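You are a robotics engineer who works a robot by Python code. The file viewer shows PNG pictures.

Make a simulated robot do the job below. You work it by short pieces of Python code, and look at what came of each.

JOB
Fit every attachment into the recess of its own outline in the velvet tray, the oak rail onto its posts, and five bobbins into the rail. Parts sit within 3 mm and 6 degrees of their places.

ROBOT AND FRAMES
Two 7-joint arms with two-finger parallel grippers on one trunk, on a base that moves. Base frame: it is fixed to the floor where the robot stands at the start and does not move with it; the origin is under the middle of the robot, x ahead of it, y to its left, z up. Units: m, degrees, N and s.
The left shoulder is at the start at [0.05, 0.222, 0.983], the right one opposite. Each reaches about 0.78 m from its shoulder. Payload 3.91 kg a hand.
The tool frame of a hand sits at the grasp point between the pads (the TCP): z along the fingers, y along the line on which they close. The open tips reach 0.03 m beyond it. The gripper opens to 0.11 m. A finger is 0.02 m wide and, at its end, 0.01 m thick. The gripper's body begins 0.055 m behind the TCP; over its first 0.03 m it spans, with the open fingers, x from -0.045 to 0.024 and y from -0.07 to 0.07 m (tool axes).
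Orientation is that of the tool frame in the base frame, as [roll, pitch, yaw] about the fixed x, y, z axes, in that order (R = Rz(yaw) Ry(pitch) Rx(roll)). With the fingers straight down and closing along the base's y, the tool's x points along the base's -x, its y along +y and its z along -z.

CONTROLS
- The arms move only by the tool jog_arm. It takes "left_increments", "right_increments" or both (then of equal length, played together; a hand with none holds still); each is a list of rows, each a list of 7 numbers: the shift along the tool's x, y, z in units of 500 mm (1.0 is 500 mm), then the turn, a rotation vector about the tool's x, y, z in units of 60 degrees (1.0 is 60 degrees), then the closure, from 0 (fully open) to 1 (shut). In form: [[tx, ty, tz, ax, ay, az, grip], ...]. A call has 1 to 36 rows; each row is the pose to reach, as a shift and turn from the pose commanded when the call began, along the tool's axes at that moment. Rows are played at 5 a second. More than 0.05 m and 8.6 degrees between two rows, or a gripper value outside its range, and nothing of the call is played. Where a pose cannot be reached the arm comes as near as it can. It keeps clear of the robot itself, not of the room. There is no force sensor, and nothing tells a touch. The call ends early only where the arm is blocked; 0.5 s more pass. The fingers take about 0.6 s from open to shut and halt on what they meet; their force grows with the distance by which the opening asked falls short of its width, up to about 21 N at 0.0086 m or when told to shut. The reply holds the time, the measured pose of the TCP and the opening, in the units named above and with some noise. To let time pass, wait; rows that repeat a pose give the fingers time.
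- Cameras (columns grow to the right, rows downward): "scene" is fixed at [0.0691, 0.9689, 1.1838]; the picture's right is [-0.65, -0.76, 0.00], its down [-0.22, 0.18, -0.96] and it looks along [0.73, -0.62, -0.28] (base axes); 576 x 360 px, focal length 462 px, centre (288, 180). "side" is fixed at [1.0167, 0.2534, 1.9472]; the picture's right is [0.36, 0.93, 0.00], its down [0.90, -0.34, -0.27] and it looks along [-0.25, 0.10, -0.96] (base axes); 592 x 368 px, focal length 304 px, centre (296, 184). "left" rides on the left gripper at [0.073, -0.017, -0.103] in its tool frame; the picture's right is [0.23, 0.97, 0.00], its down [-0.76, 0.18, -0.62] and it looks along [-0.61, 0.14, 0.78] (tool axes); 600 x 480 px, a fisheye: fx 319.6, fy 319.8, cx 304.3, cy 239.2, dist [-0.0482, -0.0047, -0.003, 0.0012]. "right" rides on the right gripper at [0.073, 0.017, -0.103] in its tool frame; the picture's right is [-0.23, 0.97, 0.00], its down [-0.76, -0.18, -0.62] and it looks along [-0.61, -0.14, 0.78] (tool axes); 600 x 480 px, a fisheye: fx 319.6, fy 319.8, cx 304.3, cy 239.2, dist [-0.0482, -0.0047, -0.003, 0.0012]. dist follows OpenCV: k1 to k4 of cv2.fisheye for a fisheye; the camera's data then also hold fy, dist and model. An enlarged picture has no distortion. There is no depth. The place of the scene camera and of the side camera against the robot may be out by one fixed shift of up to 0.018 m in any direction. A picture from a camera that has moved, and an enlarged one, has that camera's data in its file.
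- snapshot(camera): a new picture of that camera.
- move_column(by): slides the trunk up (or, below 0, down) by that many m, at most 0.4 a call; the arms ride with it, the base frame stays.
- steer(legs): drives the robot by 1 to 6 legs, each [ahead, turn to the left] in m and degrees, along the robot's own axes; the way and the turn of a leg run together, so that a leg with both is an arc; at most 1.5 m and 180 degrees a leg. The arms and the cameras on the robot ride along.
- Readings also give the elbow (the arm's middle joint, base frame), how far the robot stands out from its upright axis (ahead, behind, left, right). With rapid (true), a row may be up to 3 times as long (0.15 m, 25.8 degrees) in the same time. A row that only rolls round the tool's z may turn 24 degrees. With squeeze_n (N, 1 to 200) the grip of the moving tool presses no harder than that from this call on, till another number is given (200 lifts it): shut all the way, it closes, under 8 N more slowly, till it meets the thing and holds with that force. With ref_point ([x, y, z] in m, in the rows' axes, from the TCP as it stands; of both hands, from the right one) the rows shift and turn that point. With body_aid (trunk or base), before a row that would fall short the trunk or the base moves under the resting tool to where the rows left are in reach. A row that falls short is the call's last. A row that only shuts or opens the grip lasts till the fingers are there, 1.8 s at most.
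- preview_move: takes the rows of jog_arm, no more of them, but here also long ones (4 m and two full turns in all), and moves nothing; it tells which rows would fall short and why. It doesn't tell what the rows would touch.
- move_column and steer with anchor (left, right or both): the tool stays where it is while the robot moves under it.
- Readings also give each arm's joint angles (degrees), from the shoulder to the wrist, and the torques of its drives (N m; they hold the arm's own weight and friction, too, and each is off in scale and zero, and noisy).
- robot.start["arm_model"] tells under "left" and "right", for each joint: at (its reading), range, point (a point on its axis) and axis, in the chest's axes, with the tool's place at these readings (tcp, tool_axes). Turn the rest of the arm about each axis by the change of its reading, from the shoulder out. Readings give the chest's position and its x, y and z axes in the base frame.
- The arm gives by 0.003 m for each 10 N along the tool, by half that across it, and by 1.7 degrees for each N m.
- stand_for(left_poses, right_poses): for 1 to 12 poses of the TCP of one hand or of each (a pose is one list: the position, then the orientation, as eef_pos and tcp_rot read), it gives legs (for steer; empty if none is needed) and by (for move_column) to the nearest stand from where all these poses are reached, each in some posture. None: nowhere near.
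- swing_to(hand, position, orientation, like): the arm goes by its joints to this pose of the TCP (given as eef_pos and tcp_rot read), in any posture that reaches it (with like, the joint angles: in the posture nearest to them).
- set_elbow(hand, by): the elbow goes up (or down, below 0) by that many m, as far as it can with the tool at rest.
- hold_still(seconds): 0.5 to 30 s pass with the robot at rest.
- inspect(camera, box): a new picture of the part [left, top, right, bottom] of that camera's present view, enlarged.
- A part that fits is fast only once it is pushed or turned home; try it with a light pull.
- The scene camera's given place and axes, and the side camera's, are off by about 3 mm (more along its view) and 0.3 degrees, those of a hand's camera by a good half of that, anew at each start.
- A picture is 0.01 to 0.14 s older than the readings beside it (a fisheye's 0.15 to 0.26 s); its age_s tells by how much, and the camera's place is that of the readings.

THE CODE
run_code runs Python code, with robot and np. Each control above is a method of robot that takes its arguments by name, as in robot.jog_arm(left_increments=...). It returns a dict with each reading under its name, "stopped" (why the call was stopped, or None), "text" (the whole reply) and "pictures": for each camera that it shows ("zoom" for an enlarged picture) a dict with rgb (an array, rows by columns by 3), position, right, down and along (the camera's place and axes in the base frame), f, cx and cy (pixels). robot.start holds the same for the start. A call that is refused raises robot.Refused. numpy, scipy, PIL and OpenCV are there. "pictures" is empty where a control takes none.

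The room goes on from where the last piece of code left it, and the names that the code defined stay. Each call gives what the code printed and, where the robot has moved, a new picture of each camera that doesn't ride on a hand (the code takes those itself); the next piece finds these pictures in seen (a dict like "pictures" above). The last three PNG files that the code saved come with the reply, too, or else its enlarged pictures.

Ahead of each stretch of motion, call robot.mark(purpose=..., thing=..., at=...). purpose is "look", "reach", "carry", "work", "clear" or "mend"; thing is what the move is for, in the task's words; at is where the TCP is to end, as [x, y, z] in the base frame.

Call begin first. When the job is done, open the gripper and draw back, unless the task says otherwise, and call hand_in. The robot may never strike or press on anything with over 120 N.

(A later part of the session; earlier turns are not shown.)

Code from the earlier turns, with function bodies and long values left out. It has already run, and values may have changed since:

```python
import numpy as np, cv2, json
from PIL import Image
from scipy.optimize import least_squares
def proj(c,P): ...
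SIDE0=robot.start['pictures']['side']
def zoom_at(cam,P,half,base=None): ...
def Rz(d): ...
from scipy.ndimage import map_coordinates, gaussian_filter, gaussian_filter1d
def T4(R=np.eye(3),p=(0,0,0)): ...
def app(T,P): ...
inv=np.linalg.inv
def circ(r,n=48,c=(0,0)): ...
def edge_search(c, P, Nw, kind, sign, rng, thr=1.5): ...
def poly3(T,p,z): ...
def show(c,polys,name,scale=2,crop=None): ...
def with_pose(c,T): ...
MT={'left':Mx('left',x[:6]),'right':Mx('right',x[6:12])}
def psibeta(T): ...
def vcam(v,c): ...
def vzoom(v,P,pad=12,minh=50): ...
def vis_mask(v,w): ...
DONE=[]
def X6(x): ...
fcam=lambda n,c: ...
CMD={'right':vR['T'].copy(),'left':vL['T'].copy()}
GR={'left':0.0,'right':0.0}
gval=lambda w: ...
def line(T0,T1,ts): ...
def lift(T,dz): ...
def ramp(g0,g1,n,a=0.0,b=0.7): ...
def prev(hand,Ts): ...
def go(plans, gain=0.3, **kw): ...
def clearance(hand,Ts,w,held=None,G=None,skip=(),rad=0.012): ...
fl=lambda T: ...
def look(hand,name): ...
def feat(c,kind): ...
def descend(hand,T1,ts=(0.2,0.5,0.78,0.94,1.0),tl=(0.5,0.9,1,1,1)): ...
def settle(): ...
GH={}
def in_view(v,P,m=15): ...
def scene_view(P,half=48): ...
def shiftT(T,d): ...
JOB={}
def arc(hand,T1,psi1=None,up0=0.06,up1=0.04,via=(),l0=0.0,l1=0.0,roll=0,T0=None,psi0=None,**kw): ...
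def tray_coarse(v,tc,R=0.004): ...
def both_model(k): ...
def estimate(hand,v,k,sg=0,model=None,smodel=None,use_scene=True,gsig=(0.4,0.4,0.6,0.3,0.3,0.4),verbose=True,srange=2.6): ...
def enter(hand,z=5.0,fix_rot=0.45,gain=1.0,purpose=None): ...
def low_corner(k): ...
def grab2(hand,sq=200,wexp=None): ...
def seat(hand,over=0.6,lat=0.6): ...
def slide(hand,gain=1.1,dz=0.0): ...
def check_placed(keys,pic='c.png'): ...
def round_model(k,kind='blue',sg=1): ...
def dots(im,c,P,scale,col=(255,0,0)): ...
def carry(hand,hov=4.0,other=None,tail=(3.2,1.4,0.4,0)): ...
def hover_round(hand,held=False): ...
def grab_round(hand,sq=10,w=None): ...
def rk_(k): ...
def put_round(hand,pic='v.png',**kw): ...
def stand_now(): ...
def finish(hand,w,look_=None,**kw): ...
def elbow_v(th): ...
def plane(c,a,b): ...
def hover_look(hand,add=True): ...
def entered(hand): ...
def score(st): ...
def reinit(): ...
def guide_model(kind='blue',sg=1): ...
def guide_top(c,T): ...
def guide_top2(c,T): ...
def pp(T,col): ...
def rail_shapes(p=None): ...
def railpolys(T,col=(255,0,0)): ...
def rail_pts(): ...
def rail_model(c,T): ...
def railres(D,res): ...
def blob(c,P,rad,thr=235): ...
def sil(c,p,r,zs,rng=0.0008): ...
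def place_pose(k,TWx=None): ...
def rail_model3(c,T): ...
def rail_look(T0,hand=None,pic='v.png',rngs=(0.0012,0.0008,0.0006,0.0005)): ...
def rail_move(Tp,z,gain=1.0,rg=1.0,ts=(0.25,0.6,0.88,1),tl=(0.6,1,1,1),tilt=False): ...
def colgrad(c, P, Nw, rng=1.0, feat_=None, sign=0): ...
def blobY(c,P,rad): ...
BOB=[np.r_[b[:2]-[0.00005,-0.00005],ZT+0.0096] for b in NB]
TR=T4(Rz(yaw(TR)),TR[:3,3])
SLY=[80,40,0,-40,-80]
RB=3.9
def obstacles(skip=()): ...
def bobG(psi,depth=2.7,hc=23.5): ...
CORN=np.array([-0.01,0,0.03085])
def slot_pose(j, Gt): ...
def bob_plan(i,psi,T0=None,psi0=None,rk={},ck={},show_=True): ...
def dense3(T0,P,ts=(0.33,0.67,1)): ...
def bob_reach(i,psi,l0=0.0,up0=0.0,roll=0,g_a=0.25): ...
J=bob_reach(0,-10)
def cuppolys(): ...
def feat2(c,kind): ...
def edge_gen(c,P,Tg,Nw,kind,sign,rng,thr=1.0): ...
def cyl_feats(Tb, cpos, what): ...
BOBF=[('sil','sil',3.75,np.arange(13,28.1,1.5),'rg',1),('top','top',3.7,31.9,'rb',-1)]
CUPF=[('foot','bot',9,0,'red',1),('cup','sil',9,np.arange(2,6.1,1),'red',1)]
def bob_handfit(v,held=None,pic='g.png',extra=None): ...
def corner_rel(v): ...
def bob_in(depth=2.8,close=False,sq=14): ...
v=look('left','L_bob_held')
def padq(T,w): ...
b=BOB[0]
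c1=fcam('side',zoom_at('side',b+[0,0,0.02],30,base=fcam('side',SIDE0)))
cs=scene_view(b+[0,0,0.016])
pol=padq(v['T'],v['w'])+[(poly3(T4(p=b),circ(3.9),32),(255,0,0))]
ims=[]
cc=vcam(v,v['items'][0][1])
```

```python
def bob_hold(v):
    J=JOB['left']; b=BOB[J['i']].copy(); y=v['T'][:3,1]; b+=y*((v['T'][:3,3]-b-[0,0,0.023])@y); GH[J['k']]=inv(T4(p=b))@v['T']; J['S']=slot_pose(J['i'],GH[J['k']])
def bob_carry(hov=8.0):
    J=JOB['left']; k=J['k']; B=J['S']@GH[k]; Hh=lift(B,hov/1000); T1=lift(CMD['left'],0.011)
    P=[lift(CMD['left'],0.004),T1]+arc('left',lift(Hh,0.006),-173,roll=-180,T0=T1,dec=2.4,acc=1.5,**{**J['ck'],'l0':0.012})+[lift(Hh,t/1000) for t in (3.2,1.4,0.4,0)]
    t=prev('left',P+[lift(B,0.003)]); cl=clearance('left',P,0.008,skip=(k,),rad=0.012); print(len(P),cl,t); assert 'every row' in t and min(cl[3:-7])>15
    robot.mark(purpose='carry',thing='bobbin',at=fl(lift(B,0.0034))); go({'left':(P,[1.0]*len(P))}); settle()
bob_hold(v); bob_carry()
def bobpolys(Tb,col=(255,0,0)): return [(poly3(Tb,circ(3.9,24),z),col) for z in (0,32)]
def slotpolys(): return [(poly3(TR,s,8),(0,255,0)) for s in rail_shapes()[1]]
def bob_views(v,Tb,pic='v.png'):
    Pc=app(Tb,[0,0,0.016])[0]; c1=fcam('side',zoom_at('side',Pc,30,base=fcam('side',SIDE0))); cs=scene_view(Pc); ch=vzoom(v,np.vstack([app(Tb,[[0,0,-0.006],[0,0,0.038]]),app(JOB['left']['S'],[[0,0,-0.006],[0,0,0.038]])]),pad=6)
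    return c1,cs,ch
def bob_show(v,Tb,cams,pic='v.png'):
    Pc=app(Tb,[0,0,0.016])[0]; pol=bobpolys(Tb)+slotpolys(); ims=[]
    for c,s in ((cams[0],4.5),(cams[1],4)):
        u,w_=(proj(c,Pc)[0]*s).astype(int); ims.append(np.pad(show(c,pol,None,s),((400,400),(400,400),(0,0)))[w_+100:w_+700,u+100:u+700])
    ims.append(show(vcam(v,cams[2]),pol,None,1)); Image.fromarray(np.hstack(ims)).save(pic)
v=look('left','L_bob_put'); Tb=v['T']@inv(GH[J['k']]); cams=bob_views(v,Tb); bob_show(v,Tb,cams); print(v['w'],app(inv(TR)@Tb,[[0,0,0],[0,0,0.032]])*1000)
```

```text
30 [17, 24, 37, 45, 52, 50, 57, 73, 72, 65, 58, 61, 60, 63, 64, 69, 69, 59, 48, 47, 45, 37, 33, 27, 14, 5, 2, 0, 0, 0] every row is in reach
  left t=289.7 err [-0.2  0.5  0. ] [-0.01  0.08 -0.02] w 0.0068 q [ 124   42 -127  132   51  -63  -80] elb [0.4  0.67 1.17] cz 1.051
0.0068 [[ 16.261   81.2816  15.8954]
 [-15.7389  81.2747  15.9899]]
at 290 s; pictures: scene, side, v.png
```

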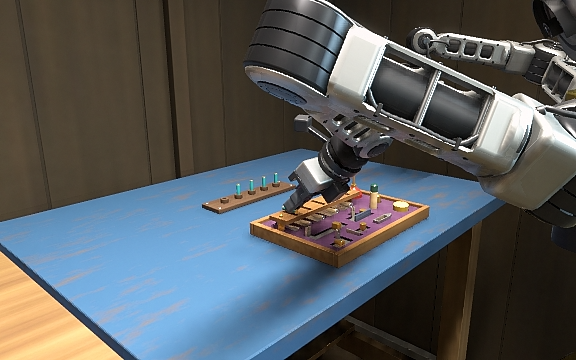

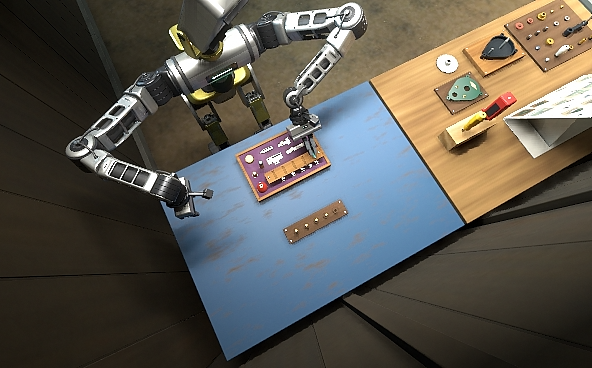

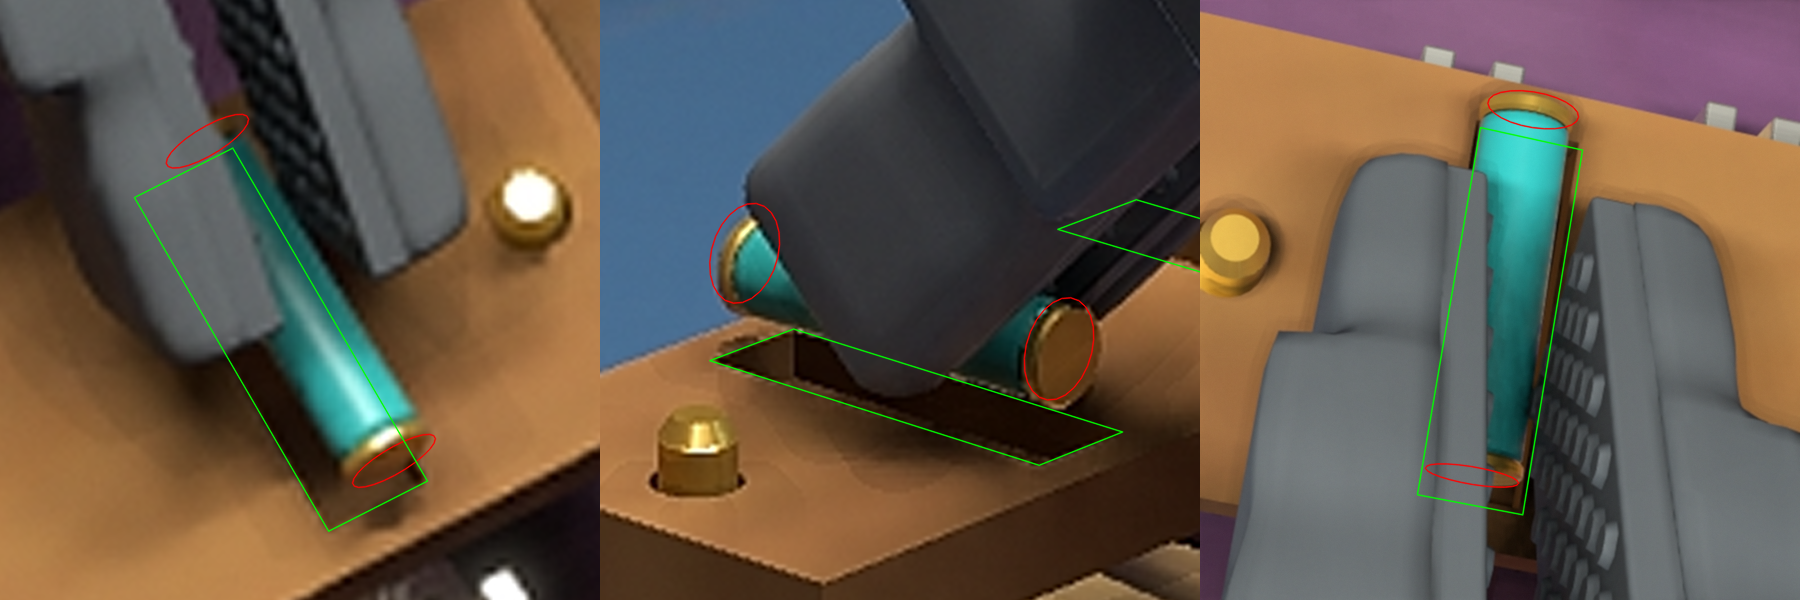

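```python
TE=[1.5,30.5]
def bob_feats(Tb,cpos):
    o=app(inv(Tb),cpos)[0]*1000; a0=np.arctan2(o[1],o[0]); d=np.hypot(o[0],o[1]); Z=np.array([0,0,1.]); rad=lambda a:np.c_[np.cos(a),np.sin(a),0*a]; tan=lambda a:np.c_[-np.sin(a),np.cos(a),0*a]; out=[]
    z=np.arange(3.5,28.6,1.0)
    for s in (-1,1): a=np.full(len(z),a0+s*np.arccos(3.75/d)); out.append(('sil%+d'%s,rad(a)*3.75+np.outer(z,Z),np.tile(Z,(len(z),1)),rad(a),'rg',1))
    a=a0+np.linspace(-1.0,1.0,13)
    for nm,zz,s in (('far',TE[0],-1),('near',TE[1],1)): out.append((nm,rad(a)*3.8+Z*zz,tan(a),np.tile(Z*s,(len(a),1)),'rg',1))
    return out
def cylmask(cpos,P,Tb,r=4.6):
    o=app(inv(Tb),cpos)[0]*1000; Q=app(inv(Tb),P)*1000; D=Q-o; t=np.clip(-(D[:,:2]@o[:2])/np.sum(D[:,:2]**2,1),0,1); X=o+D*t[:,None]
    return ~((np.hypot(X[:,0],X[:,1])<r)&(X[:,2]>-2.5)&(X[:,2]<34.5))
BP={}
def bob_est(pic='v.png',gs=(0.4,0.5,0.5,1.5,1.5),verbose=True):
    J=JOB['left']; k=J['k']; j=J['i']; v=look('left','L_bob_put'); Tm=v['Tm']; G0=GH[k]; Tb=Tm@inv(G0); cams=bob_views(v,Tb)
    rc=[]
    for y in (SLY[j]-42,SLY[j]+42):
        y=float(np.clip(y,-92,92)); rc.append(vzoom(v,app(TR,[[x,(y+dy)/1000,0.008] for x in (-0.023,0.023) for dy in (-22,22)]),pad=4))
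    x=np.zeros(11)
    def state(x): T=Tm@X6(x[:6]); return T,T@inv(G0)@X6(np.r_[x[6:11],0])
    for it,rng in enumerate((2.0,1.2,1.0,0.7,0.5)):
        T,Tb=state(x); v['T']=T; mk=vis_mask(v,v['w']); OB=[]
        for c in rc:
            cc=vcam(v,c); P,N,kd,sg=rail_model(cc,TR); Pw=app(TR,P); q,n2,s_,ok=edge_search(cc,Pw,N@TR[:3,:3].T,kd,sg,rng/1000); ok&=mk(cc,Pw)&cylmask(cc['position'],Pw,Tb)&(np.abs(np.abs(P[:,1])-0.104)>0.007)
            for b_ in BP.values(): ok&=cylmask(cc['position'],Pw,b_,6)
            if ok.any(): OB.append(('rail',c,Pw[ok],q[ok],n2[ok],s_[ok],20))
        if it>0:
            for cn,c in zip(('side','scene','hand'),cams):
                cc=vcam(v,c) if cn=='hand' else c
                for nm,P,Tg,N,kind,sg in bob_feats(Tb,cc['position']):
                    Pw=app(Tb,P/1000); q,n2,s_,ok=edge_gen(cc,Pw,Tg@Tb[:3,:3].T,N@Tb[:3,:3].T,kind,sg,rng,3.0); ok&=mk(cc,Pw)
                    if cn!='hand': 
                        Q=app(inv(TR),Pw)*1000; ok&=Q[:,2]>8.3
                    if ok.sum()>2: OB.append((cn+':'+nm,c,P[ok]/1000,q[ok],n2[ok],s_[ok],5))
        def f(x,sep=False):
            T,Tb=state(x); R=[np.sum((proj(with_pose(c,T@MT['left']) if nm[0] in 'rh' else c,P if nm=='rail' else app(Tb,P))-q)*n2,1)/s_ for nm,c,P,q,n2,s_,wt in OB]
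            if sep: return R
            sc_=max(0.2,rng/4); return np.concatenate([np.sign(e)*np.sqrt(np.log1p((e/sc_)**2))*np.sqrt(min(1,o[6]/len(e))) for e,o in zip(R,OB)]+[x[:3]/1.0,x[3:6]/0.1,x[6:]/np.array(gs)])
        x=least_squares(f,x).x
    T,Tb=state(x); v['T']=T; R=f(x,True); E=app(inv(TR)@Tb,[[0,0,0],[0,0,0.032]])*1000-[[16,SLY[j],4+RB],[-16,SLY[j],4+RB]]
    if verbose: print(' vs reading',((T[:3,3]-Tm[:3,3])*1000).round(2),x[3:6].round(2),'slip',x[6:].round(2),'\n ',' '.join('%s:%.2f(%d/%d)'%(o[0],np.median(e),np.sum(np.abs(e-np.median(e))<0.25),len(e)) for o,e in zip(OB,R)))
    cor=(app(inv(TR)@T,CORN)[0]*1000-[0,SLY[j],8]); print(' far end',E[0].round(2),'near end',E[1].round(2),'corner',cor.round(2),'w',v['w'])
    J.update(vp=v,Tb=Tb,E=E,cor=cor)
    if pic: bob_show(v,Tb,cams,pic)
bob_est()
```

```text
vs reading [-0.26 -0.58 -0.68] [ 0.01 -0.01  0.03] slip [ 0.09 -0.46  0.24 -0.94 -0.67] 
  rail:-0.00(158/158) rail:0.01(44/44) side:sil-1:0.44(9/9) side:sil+1:0.10(11/11) side:far:-0.12(13/13) scene:sil+1:0.12(4/5) scene:far:0.23(7/7) scene:near:0.01(6/6) hand:sil-1:0.09(5/5) hand:far:0.02(13/13)
 far end [-0.33  1.16  7.14] near end [-0.32  0.71  7.7 ] corner [-7.83  0.72  4.39] w 0.0068
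at 290 s; pictures: v.png
```

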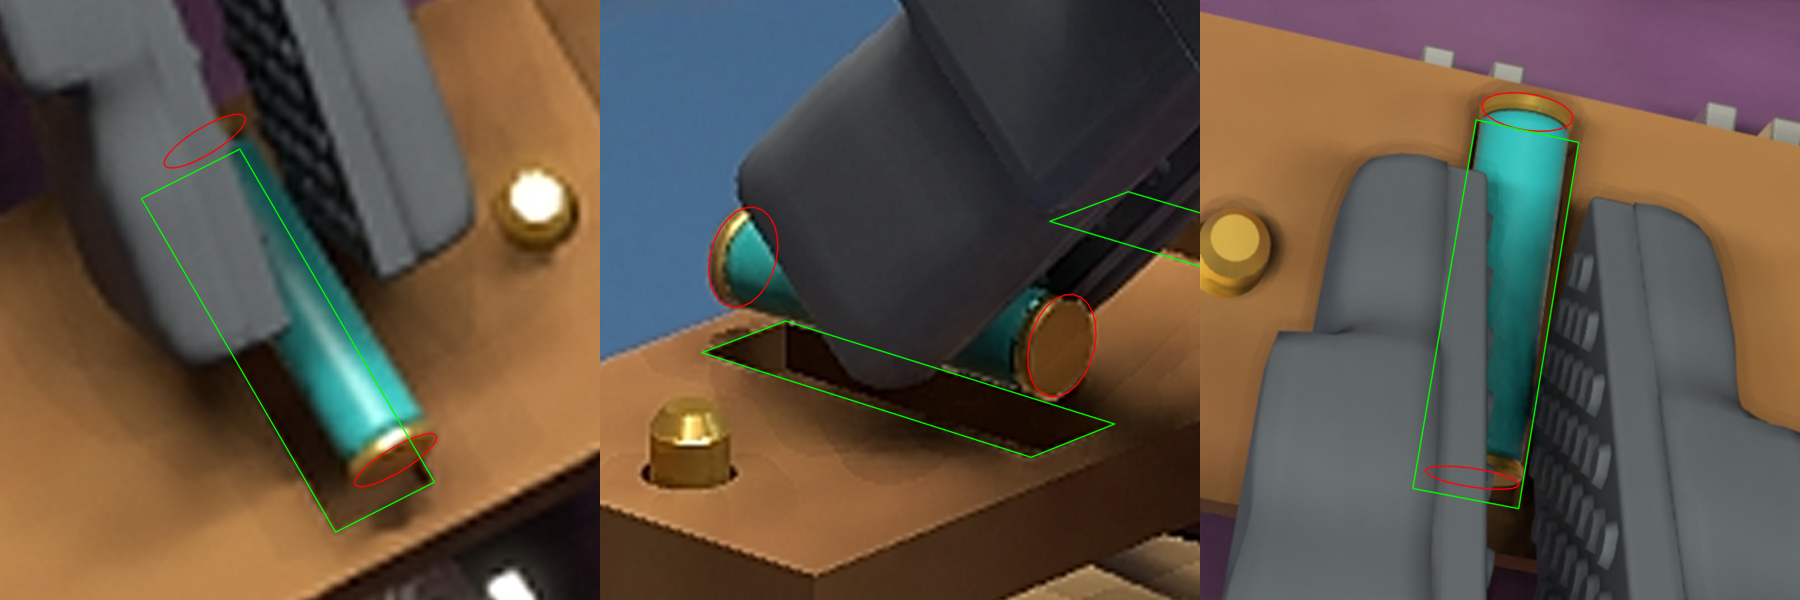

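```python
def bob_lower(zc=0.7,gain=1.0,bias=(0,0)):
    J=JOB['left']; GH[J['k']]=inv(J['Tb'])@J['vp']['T']; e=J['E'].mean(0); d=np.array([-gain*e[0]+bias[0],-gain*e[1]+bias[1],zc-J['cor'][2]]); print('move',d.round(2))
    Tc=shiftT(CMD['left'],d); P=descend('left',Tc,(0.3,0.75,1),(0.7,1,1)); go({'left':(P,[1.0]*len(P))}); settle()
bob_lower(); bob_est(gs=(0.2,0.2,0.2,0.6,0.6))
```

```text
move [ 0.32 -0.94 -3.69]
  left t=291.1 err [ 0.9  0.6 -0.3] [-0.02  0.18  0.08] w 0.0068 q [ 124   42 -127  132   50  -63  -80] elb [0.41 0.67 1.17] cz 1.051
 vs reading [-0.24 -0.65 -0.08] [-0.02 -0.02 -0.01] slip [ 0.14  0.   -0.04 -0.07 -0.03] 
  rail:0.01(169/169) rail:0.03(50/50) side:sil-1:0.39(9/9) side:sil+1:0.18(11/11) side:far:-0.10(13/13) scene:sil+1:0.03(3/4) scene:far:0.21(7/7) scene:near:-0.00(6/6) hand:sil-1:0.06(5/5) hand:far:0.02(13/13)
 far end [0.59 0.22 3.35] near end [ 0.6  -0.29  3.96] corner [-6.94 -0.21  0.75] w 0.0068
at 292 s; pictures: scene, side, v.png
```

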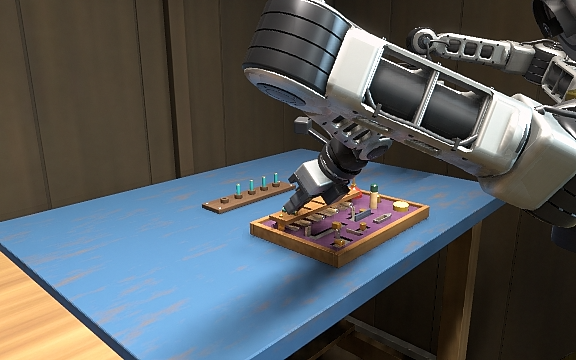

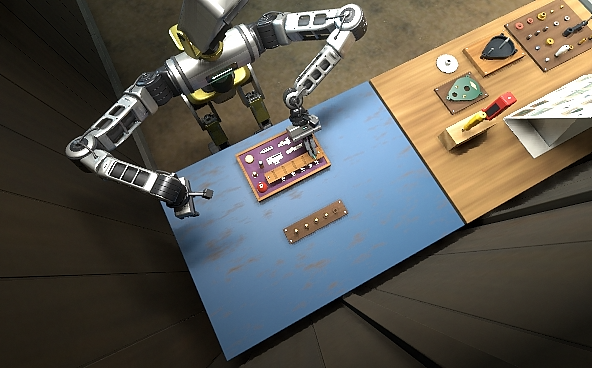

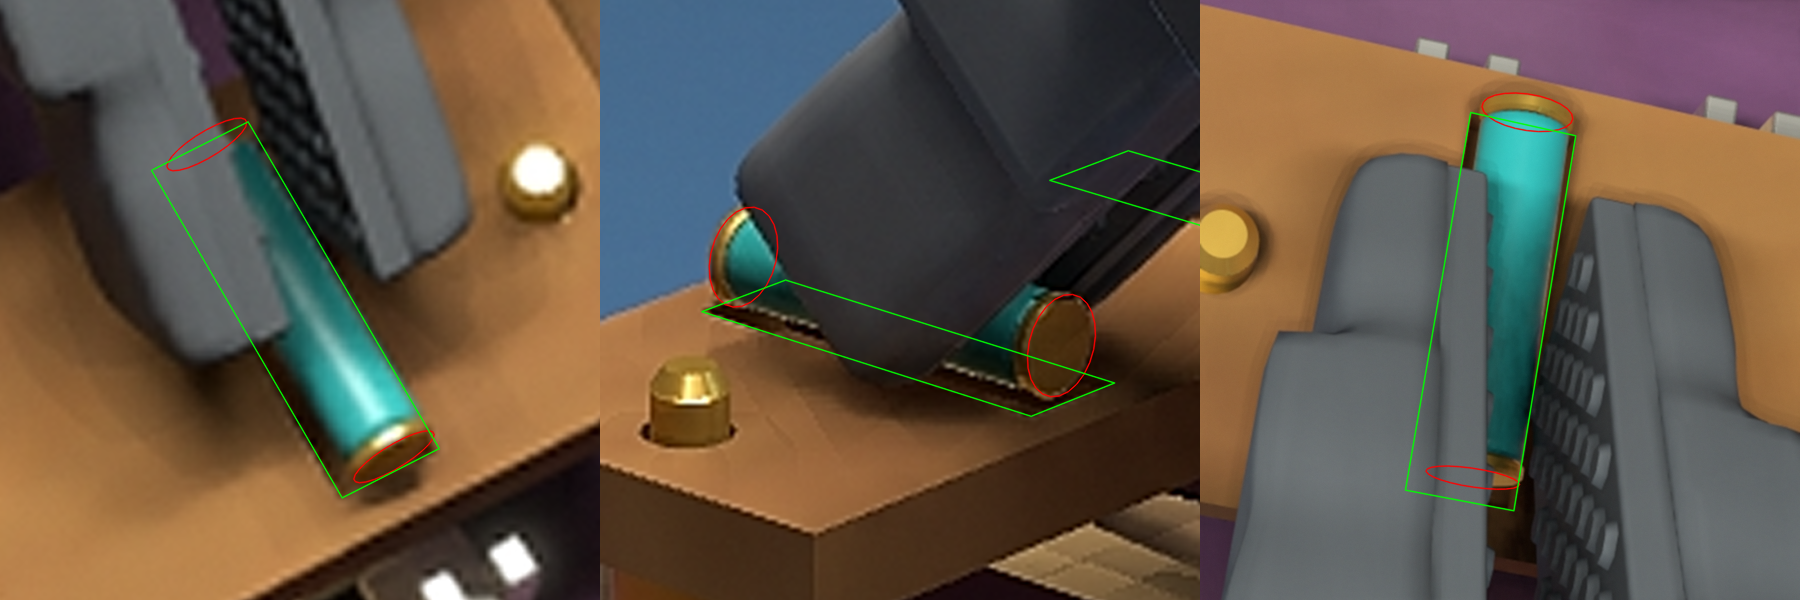

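```python
def bob_fit_fixed(j,T0=None,mk=None,pic=None,rngs=(1.5,1.0,0.7,0.5)):
    Tb=slot_pose(j,bobG(0)) if T0 is None else T0; Pc=app(Tb,[0,0,0.016])[0]; cams=(fcam('side',zoom_at('side',Pc,30,base=fcam('side',SIDE0))),scene_view(Pc)); x=np.zeros(5); T00=Tb
    for rng in rngs:
        Tb=T00@X6(np.r_[x,0]); OB=[]
        for cn,c in zip(('side','scene'),cams):
            for nm,P,Tg,N,kind,sg in bob_feats(Tb,c['position']):
                Pw=app(Tb,P/1000); q,n2,s_,ok=edge_gen(c,Pw,Tg@Tb[:3,:3].T,N@Tb[:3,:3].T,kind,sg,rng,3.0); ok&=app(inv(TR),Pw)[:,2]>(0.0083 if cn=='scene' else 0.007)
                if mk: ok&=mk(c,Pw)
                if ok.sum()>2: OB.append((cn+':'+nm,c,P[ok]/1000,q[ok],n2[ok],s_[ok]))
        def f(x,sep=False):
            R=[np.sum((proj(c,app(T00@X6(np.r_[x,0]),P))-q)*n2,1)/s_ for nm,c,P,q,n2,s_ in OB]
            return R if sep else np.concatenate([np.sign(e)*np.sqrt(np.log1p((e/max(0.2,rng/4))**2))*np.sqrt(min(1,5/len(e))) for e in R]+[x/np.array([2,2,2,5,5])])
        x=least_squares(f,x).x
    Tb=T00@X6(np.r_[x,0]); E=app(inv(TR)@Tb,[[0,0,0],[0,0,0.032]])*1000-[[16,SLY[j],4+RB],[-16,SLY[j],4+RB]]
    print('slot',j,'far',E[0].round(2),'near',E[1].round(2),' '.join('%s:%.2f(%d)'%(o[0],np.median(e),len(e)) for o,e in zip(OB,f(x,True))))
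    ims=[]
    for c,s in ((cams[0],4),(cams[1],4)):
        u,w_=(proj(c,Pc)[0]*s).astype(int); ims.append(np.pad(show(c,bobpolys(Tb)+slotpolys(),None,s),((400,400),(400,400),(0,0)))[w_+190:w_+610,u+150:u+650])
    im=np.hstack(ims)
    if pic: Image.fromarray(im).save(pic)
    return Tb,E,im
def bob_release(d=None):
    J=JOB['left']; P=[];g=[]
    if d is not None: P=[shiftT(CMD['left'],d)]*2; g=[1.0,1.0]
    T1=P[-1] if P else CMD['left']; robot.mark(purpose='clear',thing='bobbin',at=fl(lift(T1,0.02)))
    go({'left':(P+[T1],g+[gval(0.0125)])}); settle(); DONE.append(J['k'])
    v=look('left','L_bob_rel'); v['T']=T4(v['T'][:3,:3],(v['T'][:3,3]+J['vp']['T'][:3,3])/2); Tb=J['S']; cams=bob_views(v,Tb); bob_show(v,Tb,cams); BP[J['k']]=Tb
    return bob_fit_fixed(J['i'],mk=vis_mask(v,v['w']))
_=bob_release((-0.5,0,-0.3))
```

```text
left t=292.4 err [ 1.2  0.3 -0. ] [-0.02  0.18 -0.02] w 0.013 q [ 124   42 -127  132   50  -63  -80] elb [0.41 0.67 1.17] cz 1.051
slot 0 far [ 0.4  -0.54  0.7 ] near [ 0.41 -0.72 -0.32] side:sil-1:0.15(9) side:sil+1:0.11(26) side:far:-0.01(13) side:near:0.03(3) scene:sil-1:-0.01(4) scene:near:0.00(8)
at 293 s; pictures: scene, side, v.png
```

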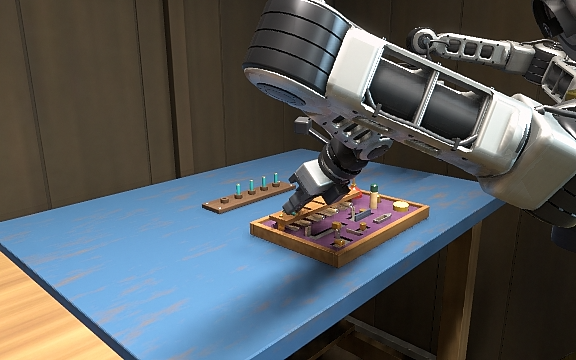

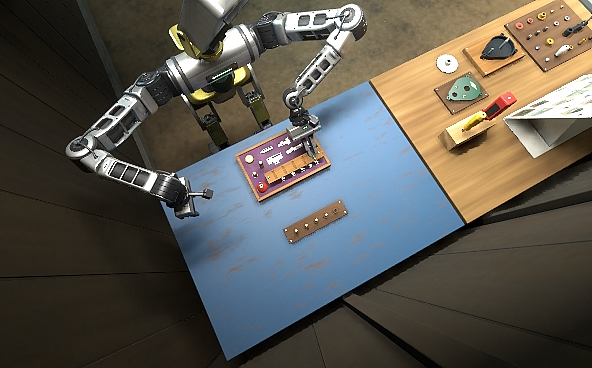

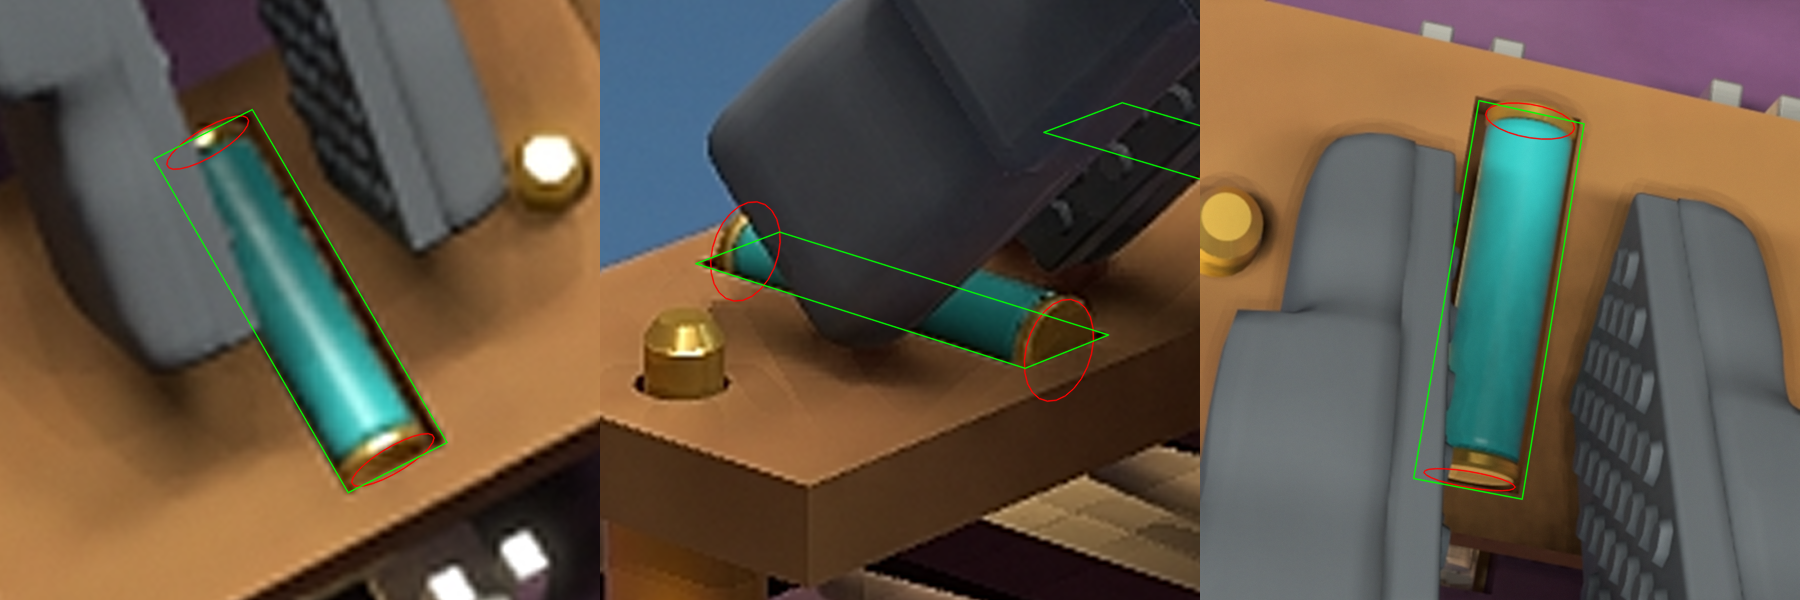

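```python
def bob_reach2(i,psi=-10):
    J=bob_plan(i,psi); H=J['H']; H2=H@T4(p=[0,0,-0.010]); back=H2[:3,3]-0.05*H[:3,2]+[0,0,0.025]
    P=arc('left',H2,psi,l0=0.02,up0=0.075,via=[back],up1=0.004,l1=0,roll=180,dec=2.0)+line(H2,H,(0.55,0.9,1))
    cl=clearance('left',P,0.02,rad=0.012); t=prev('left',P+[J['A']]); print(len(P),cl,t); assert 'every row' in t and min(cl[3:-5])>15
    J['P1']=P; robot.mark(purpose='reach',thing='bobbin',at=fl(J['A'])); go({'left':(P,ramp(GR['left'],gval(0.021),len(P),0.2,0.5))}); settle()
    v=look('left','L_bob'); bob_handfit(v); J['v']=v; print('corner',corner_rel(v).round(2),np.round(psibeta(v['T']),2),'w',v['w'])
bob_reach2(1); BP['bob0']=bob_fit_fixed(0,pic='c.png')[0]
```

```text
27 [8, 26, 36, 42, 44, 49, 58, 66, 63, 58, 57, 54, 47, 45, 49, 53, 42, 32, 29, 23, 22, 20, 20, 21, 5, 2, 2] every row is in reach
  left t=298.6 err [-0.2  0.2  0.6] [-0.14  0.02 -0.14] w 0.0218 q [ 91  26 -94  76  64 -49  41] elb [0.5  0.62 1.05] cz 1.0497
 vs reading [-0.37  0.21 -0.53] [-0.03 -0.   -0.12] 0foot:0.01/0.02 0cup:0.04/0.05 1foot:-0.07/0.07 1cup:0.04/0.04 1sil:0.32/0.32 1top:-0.02/0.02 2foot:0.02/0.02 2cup:0.03/0.03 2sil:0.15/0.15 2top:-0.01/0.01 3foot:-0.02/0.02 3cup:0.02/0.12 3sil:0.16/0.16 3top:-0.02/0.02 4foot:-0.01/0.01 4cup:0.04/0.06 4sil:0.18/0.18 4top:0.00/0.00
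corner [-7.22  0.01 33.13] [-10.   45.1] w 0.0218
slot 0 far [-0.5  -0.44  0.  ] near [-0.49  0.05  0.21] scene:sil-1:-0.02(26) scene:far:0.00(9) scene:near:0.01(9)
at 299 s; pictures: scene, side, g.png, c.png
```

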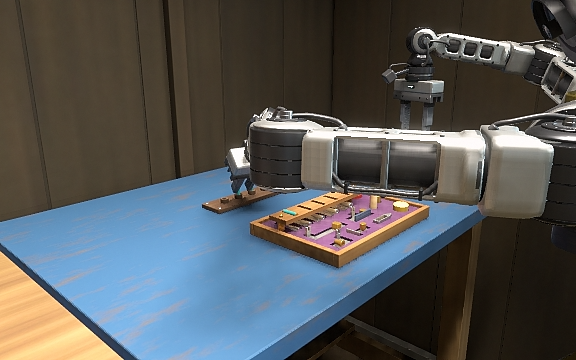

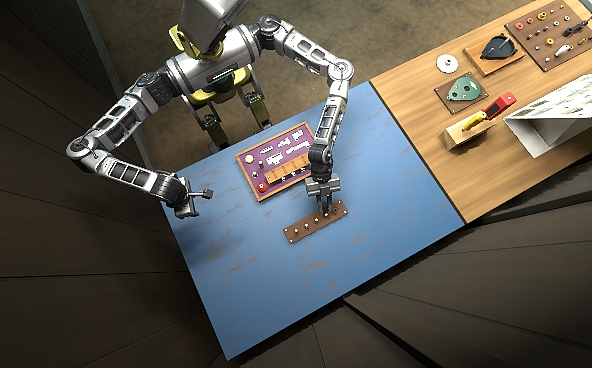

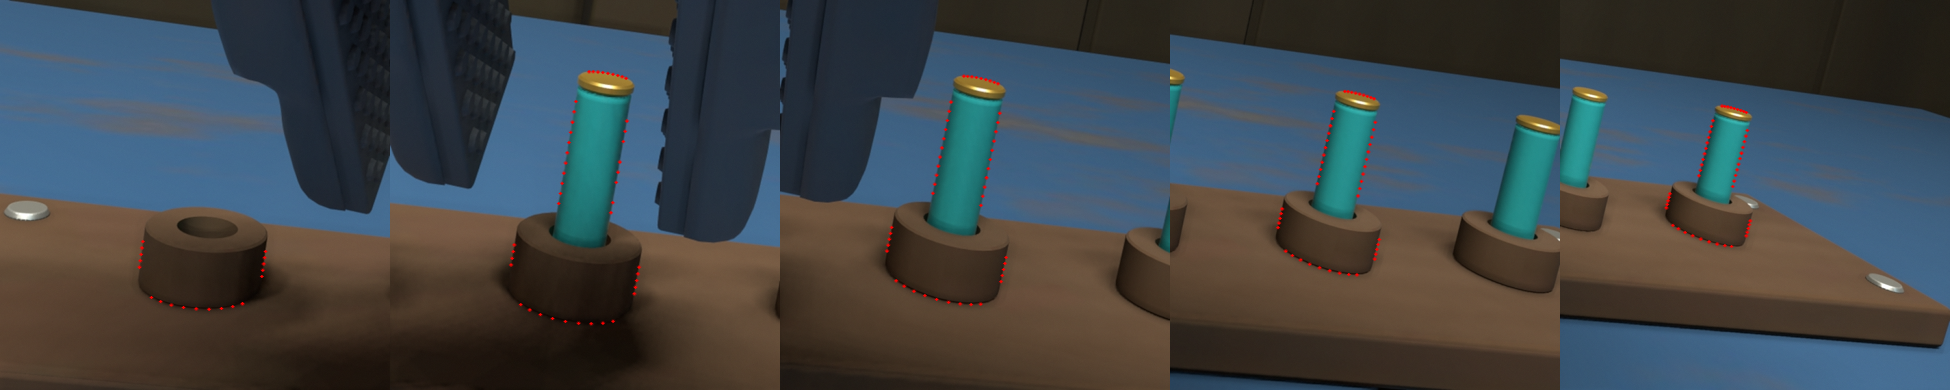

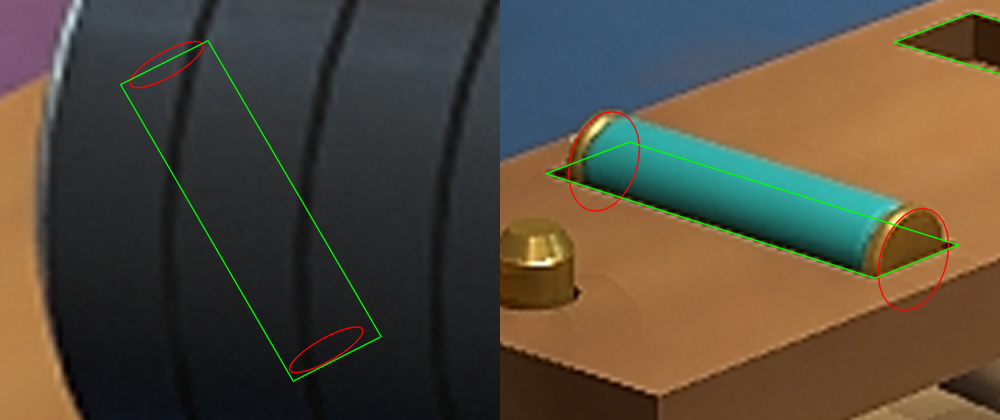

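```python
bob_in(close=True); J=JOB['left']; v=J['v1']; cr=corner_rel(v)
if 2.0<cr[0]<3.9 and abs(cr[1])<0.9 and abs(v['w']-0.0068)<0.0006:
    bob_hold(v); bob_carry(); bob_est()
```

```text
move [ 9.86 -1.75 -9.63]
  left t=300.8 err [-1.6  0.6 -0.5] [-0.21  0.04 -0.11] w 0.0071 q [ 89  24 -94  73  64 -47  40] elb [0.5  0.61 1.04] cz 1.0497
 vs reading [ 0.16 -0.37  0.04] [-0.03  0.   -0.06] 0foot:0.07/0.07 0cup:0.01/0.03 1foot:-0.18/0.18 1cup:0.04/0.04 2foot:0.03/0.03 2cup:0.04/0.04 2sil:0.12/0.12 2top:0.02/0.02 3foot:-0.01/0.02 3cup:0.03/0.12 3sil:0.16/0.16 3top:-0.04/0.04 4foot:-0.02/0.02 4cup:0.04/0.04 4sil:0.13/0.13 4top:-0.01/0.01
corner [ 2.41 -0.16 23.15] [-10.01  45.02] w 0.007
30 [18, 25, 38, 46, 53, 51, 54, 57, 67, 66, 59, 62, 66, 66, 65, 70, 70, 63, 49, 48, 46, 43, 38, 32, 20, 10, 7, 6, 5, 4] every row is in reach
  left t=307.5 err [-0.8  1.2  0.9] [-0.05 -0.13 -0.03] w 0.0071 q [ 122   33 -124  130   53  -66  -74] elb [0.44 0.64 1.18] cz 1.0526
 vs reading [-0.96 -1.19 -0.87] [-0.02 -0.04  0.01] slip [ 0.18  0.17  0.11  0.13 -0.37] 
  rail:-0.01(158/158) rail:-0.03(65/66) side:sil-1:0.59(8/8) side:sil+1:0.02(12/12) side:far:-0.17(13/13) scene:sil+1:0.06(5/6) scene:far:0.23(7/7) scene:near:0.00(8/8) hand:far:0.02(13/13)
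 far end [-0.98  0.11  7.84] near end [-0.98  0.22  7.97] corner [-8.01  0.31  5.44] w 0.0071
at 308 s; pictures: scene, side, g.png, v.png
```

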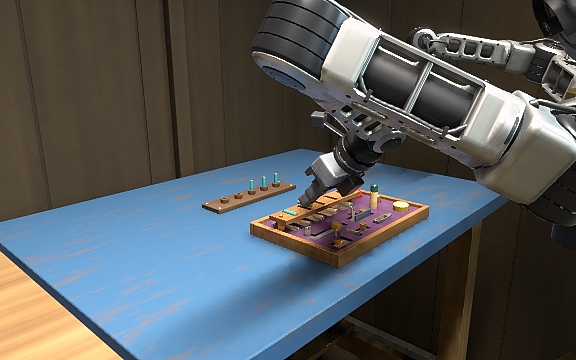

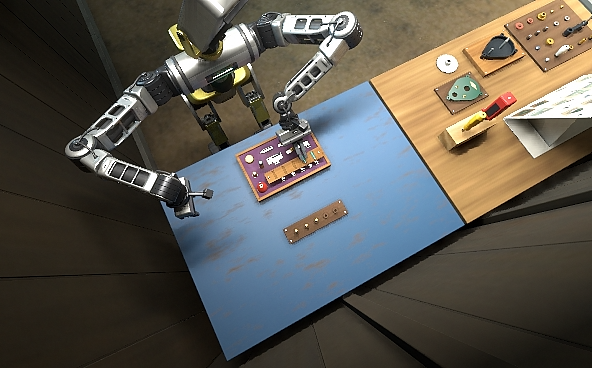

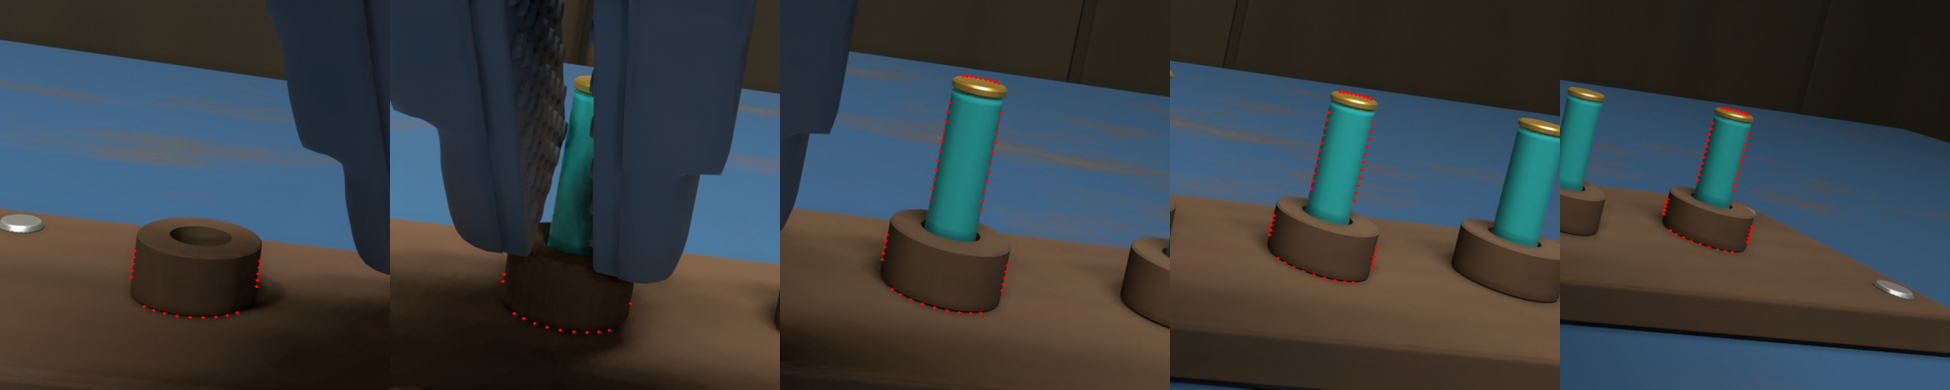

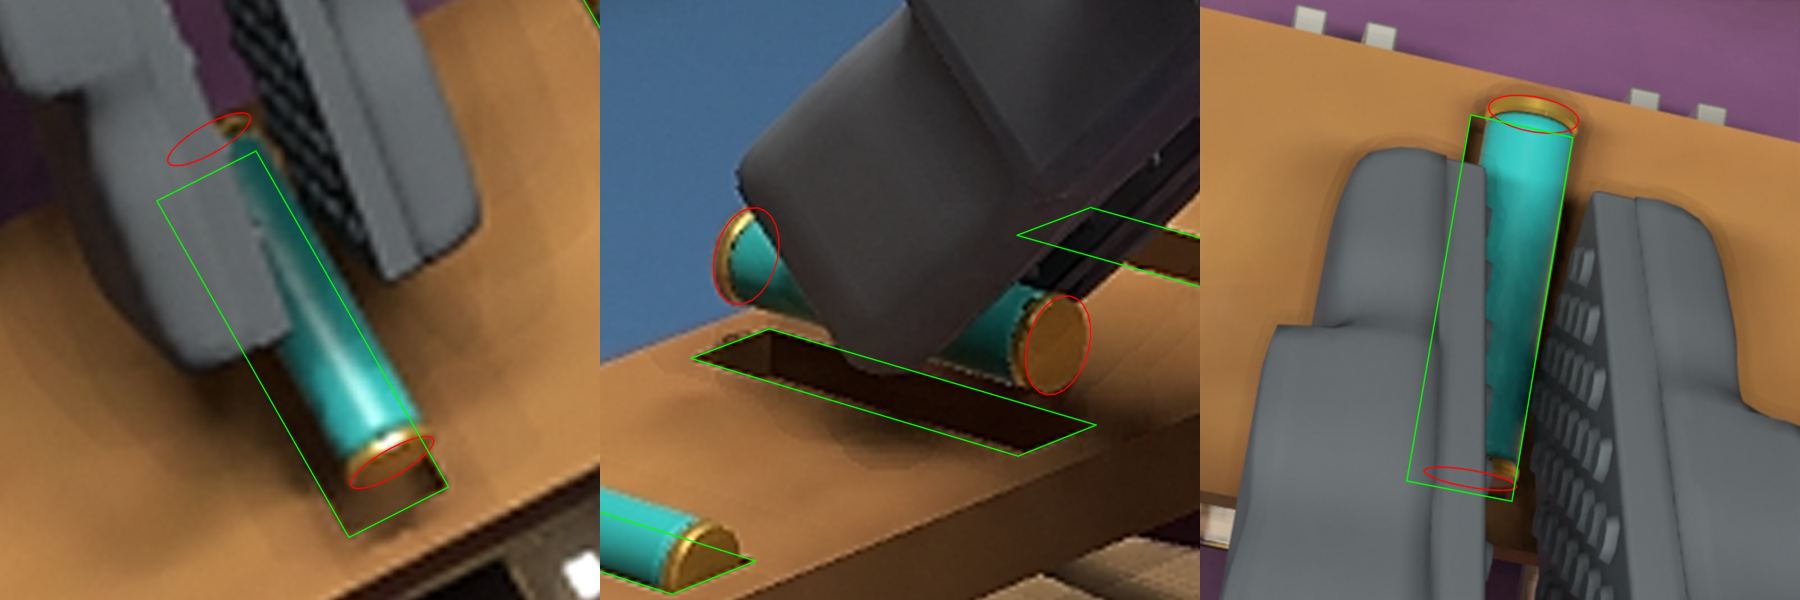

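```python
def bob_put(bias=(-0.3,0)):
    bob_lower(0.55,bias=bias); bob_est(gs=(0.2,0.2,0.2,0.6,0.6)); J=JOB['left']; E=J['E']; e=E.mean(0)
    if abs(e[0])<0.42 and np.abs(E[:,1]).max()<0.85 and E[:,2].max()<4.3: return bob_release()
    print('not released')
_=bob_put()
```

```text
move [ 0.68 -0.17 -4.89]
  left t=308.8 err [-0.3  1.6  0.6] [-0.12 -0.14 -0.  ] w 0.0071 q [ 121   33 -124  129   52  -66  -74] elb [0.44 0.64 1.18] cz 1.0526
 vs reading [-0.39 -0.87 -0.53] [ 0.01 -0.01 -0.  ] slip [ 0.12  0.01 -0.02  0.12  0.02] 
  rail:-0.01(171/171) rail:0.01(68/69) side:sil-1:0.46(8/8) side:sil+1:0.04(12/12) side:far:-0.10(13/13) scene:far:0.30(7/7) scene:near:0.00(9/9) hand:far:0.02(13/13)
 far end [0.43 0.06 2.76] near end [0.43 0.22 2.87] corner [-6.62  0.28  0.48] w 0.0071
not released
at 309 s; pictures: scene, side, v.png
```

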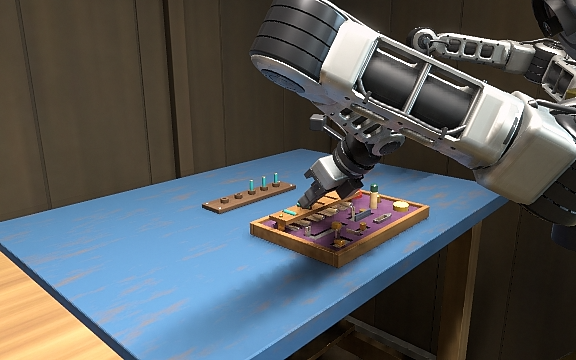

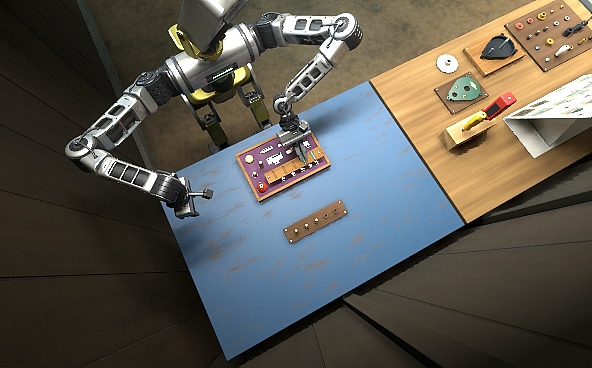

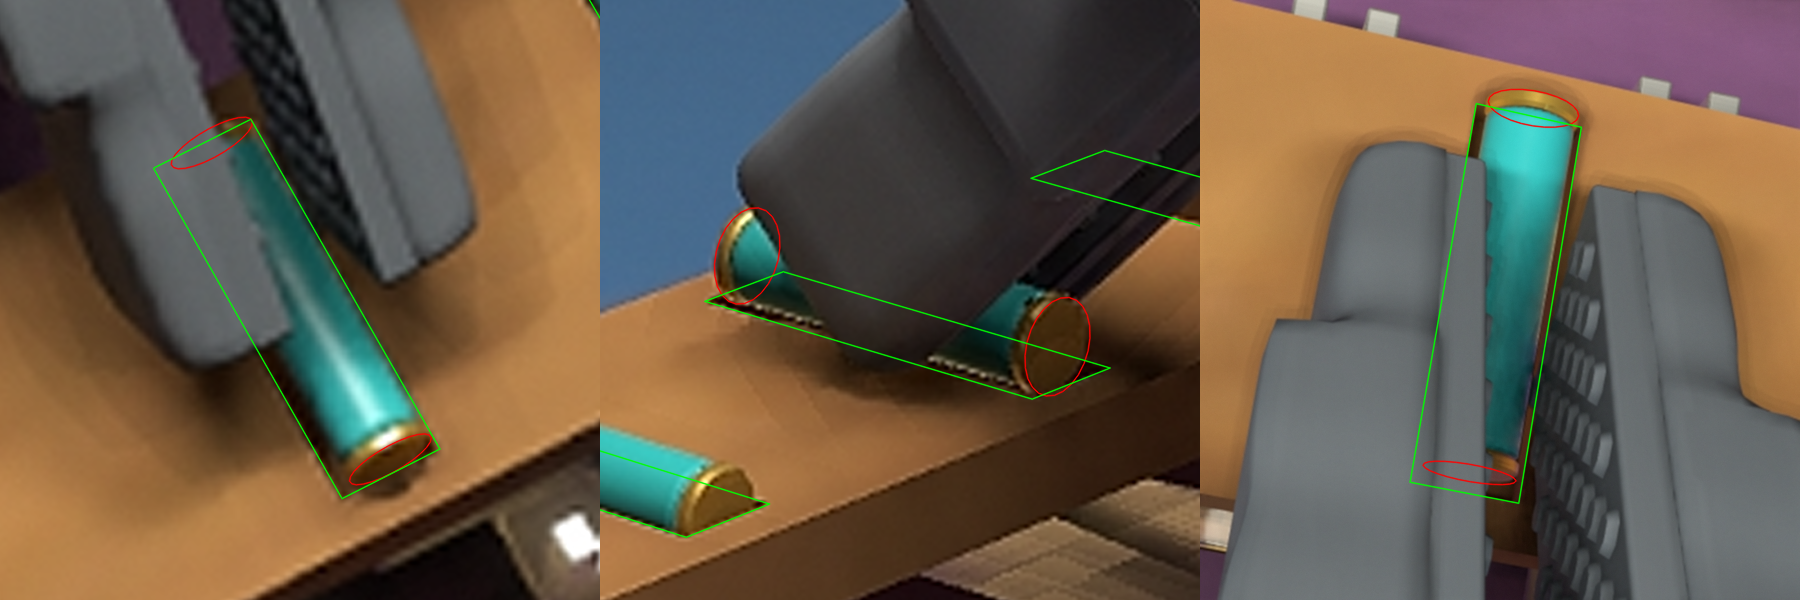

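```python
_=bob_release()
def bob_put(bias=(-0.65,0)):
    bob_lower(0.55,bias=bias); bob_est(gs=(0.2,0.2,0.2,0.6,0.6)); J=JOB['left']; E=J['E']; e=E.mean(0)
    if np.abs(E[:,1]).max()<0.85 and ((abs(e[0])<0.42 and E[:,2].max()<4.3) or (abs(e[0])<0.7 and E[:,2].max()<3.4)): return bob_release()
    print('not released')
```

```text
left t=309.9 err [-0.4  1.5  0.5] [-0.12 -0.14 -0.  ] w 0.0131 q [ 121   33 -124  129   52  -66  -74] elb [0.44 0.64 1.18] cz 1.0526
slot 1 far [0.88 0.23 0.4 ] near [ 0.89 -0.2  -0.32] side:sil-1:0.12(9) side:sil+1:0.13(26) side:far:-0.03(13) side:near:0.04(4) scene:sil-1:-0.01(4) scene:near:-0.03(8)
at 310 s; pictures: scene, side, v.png
```

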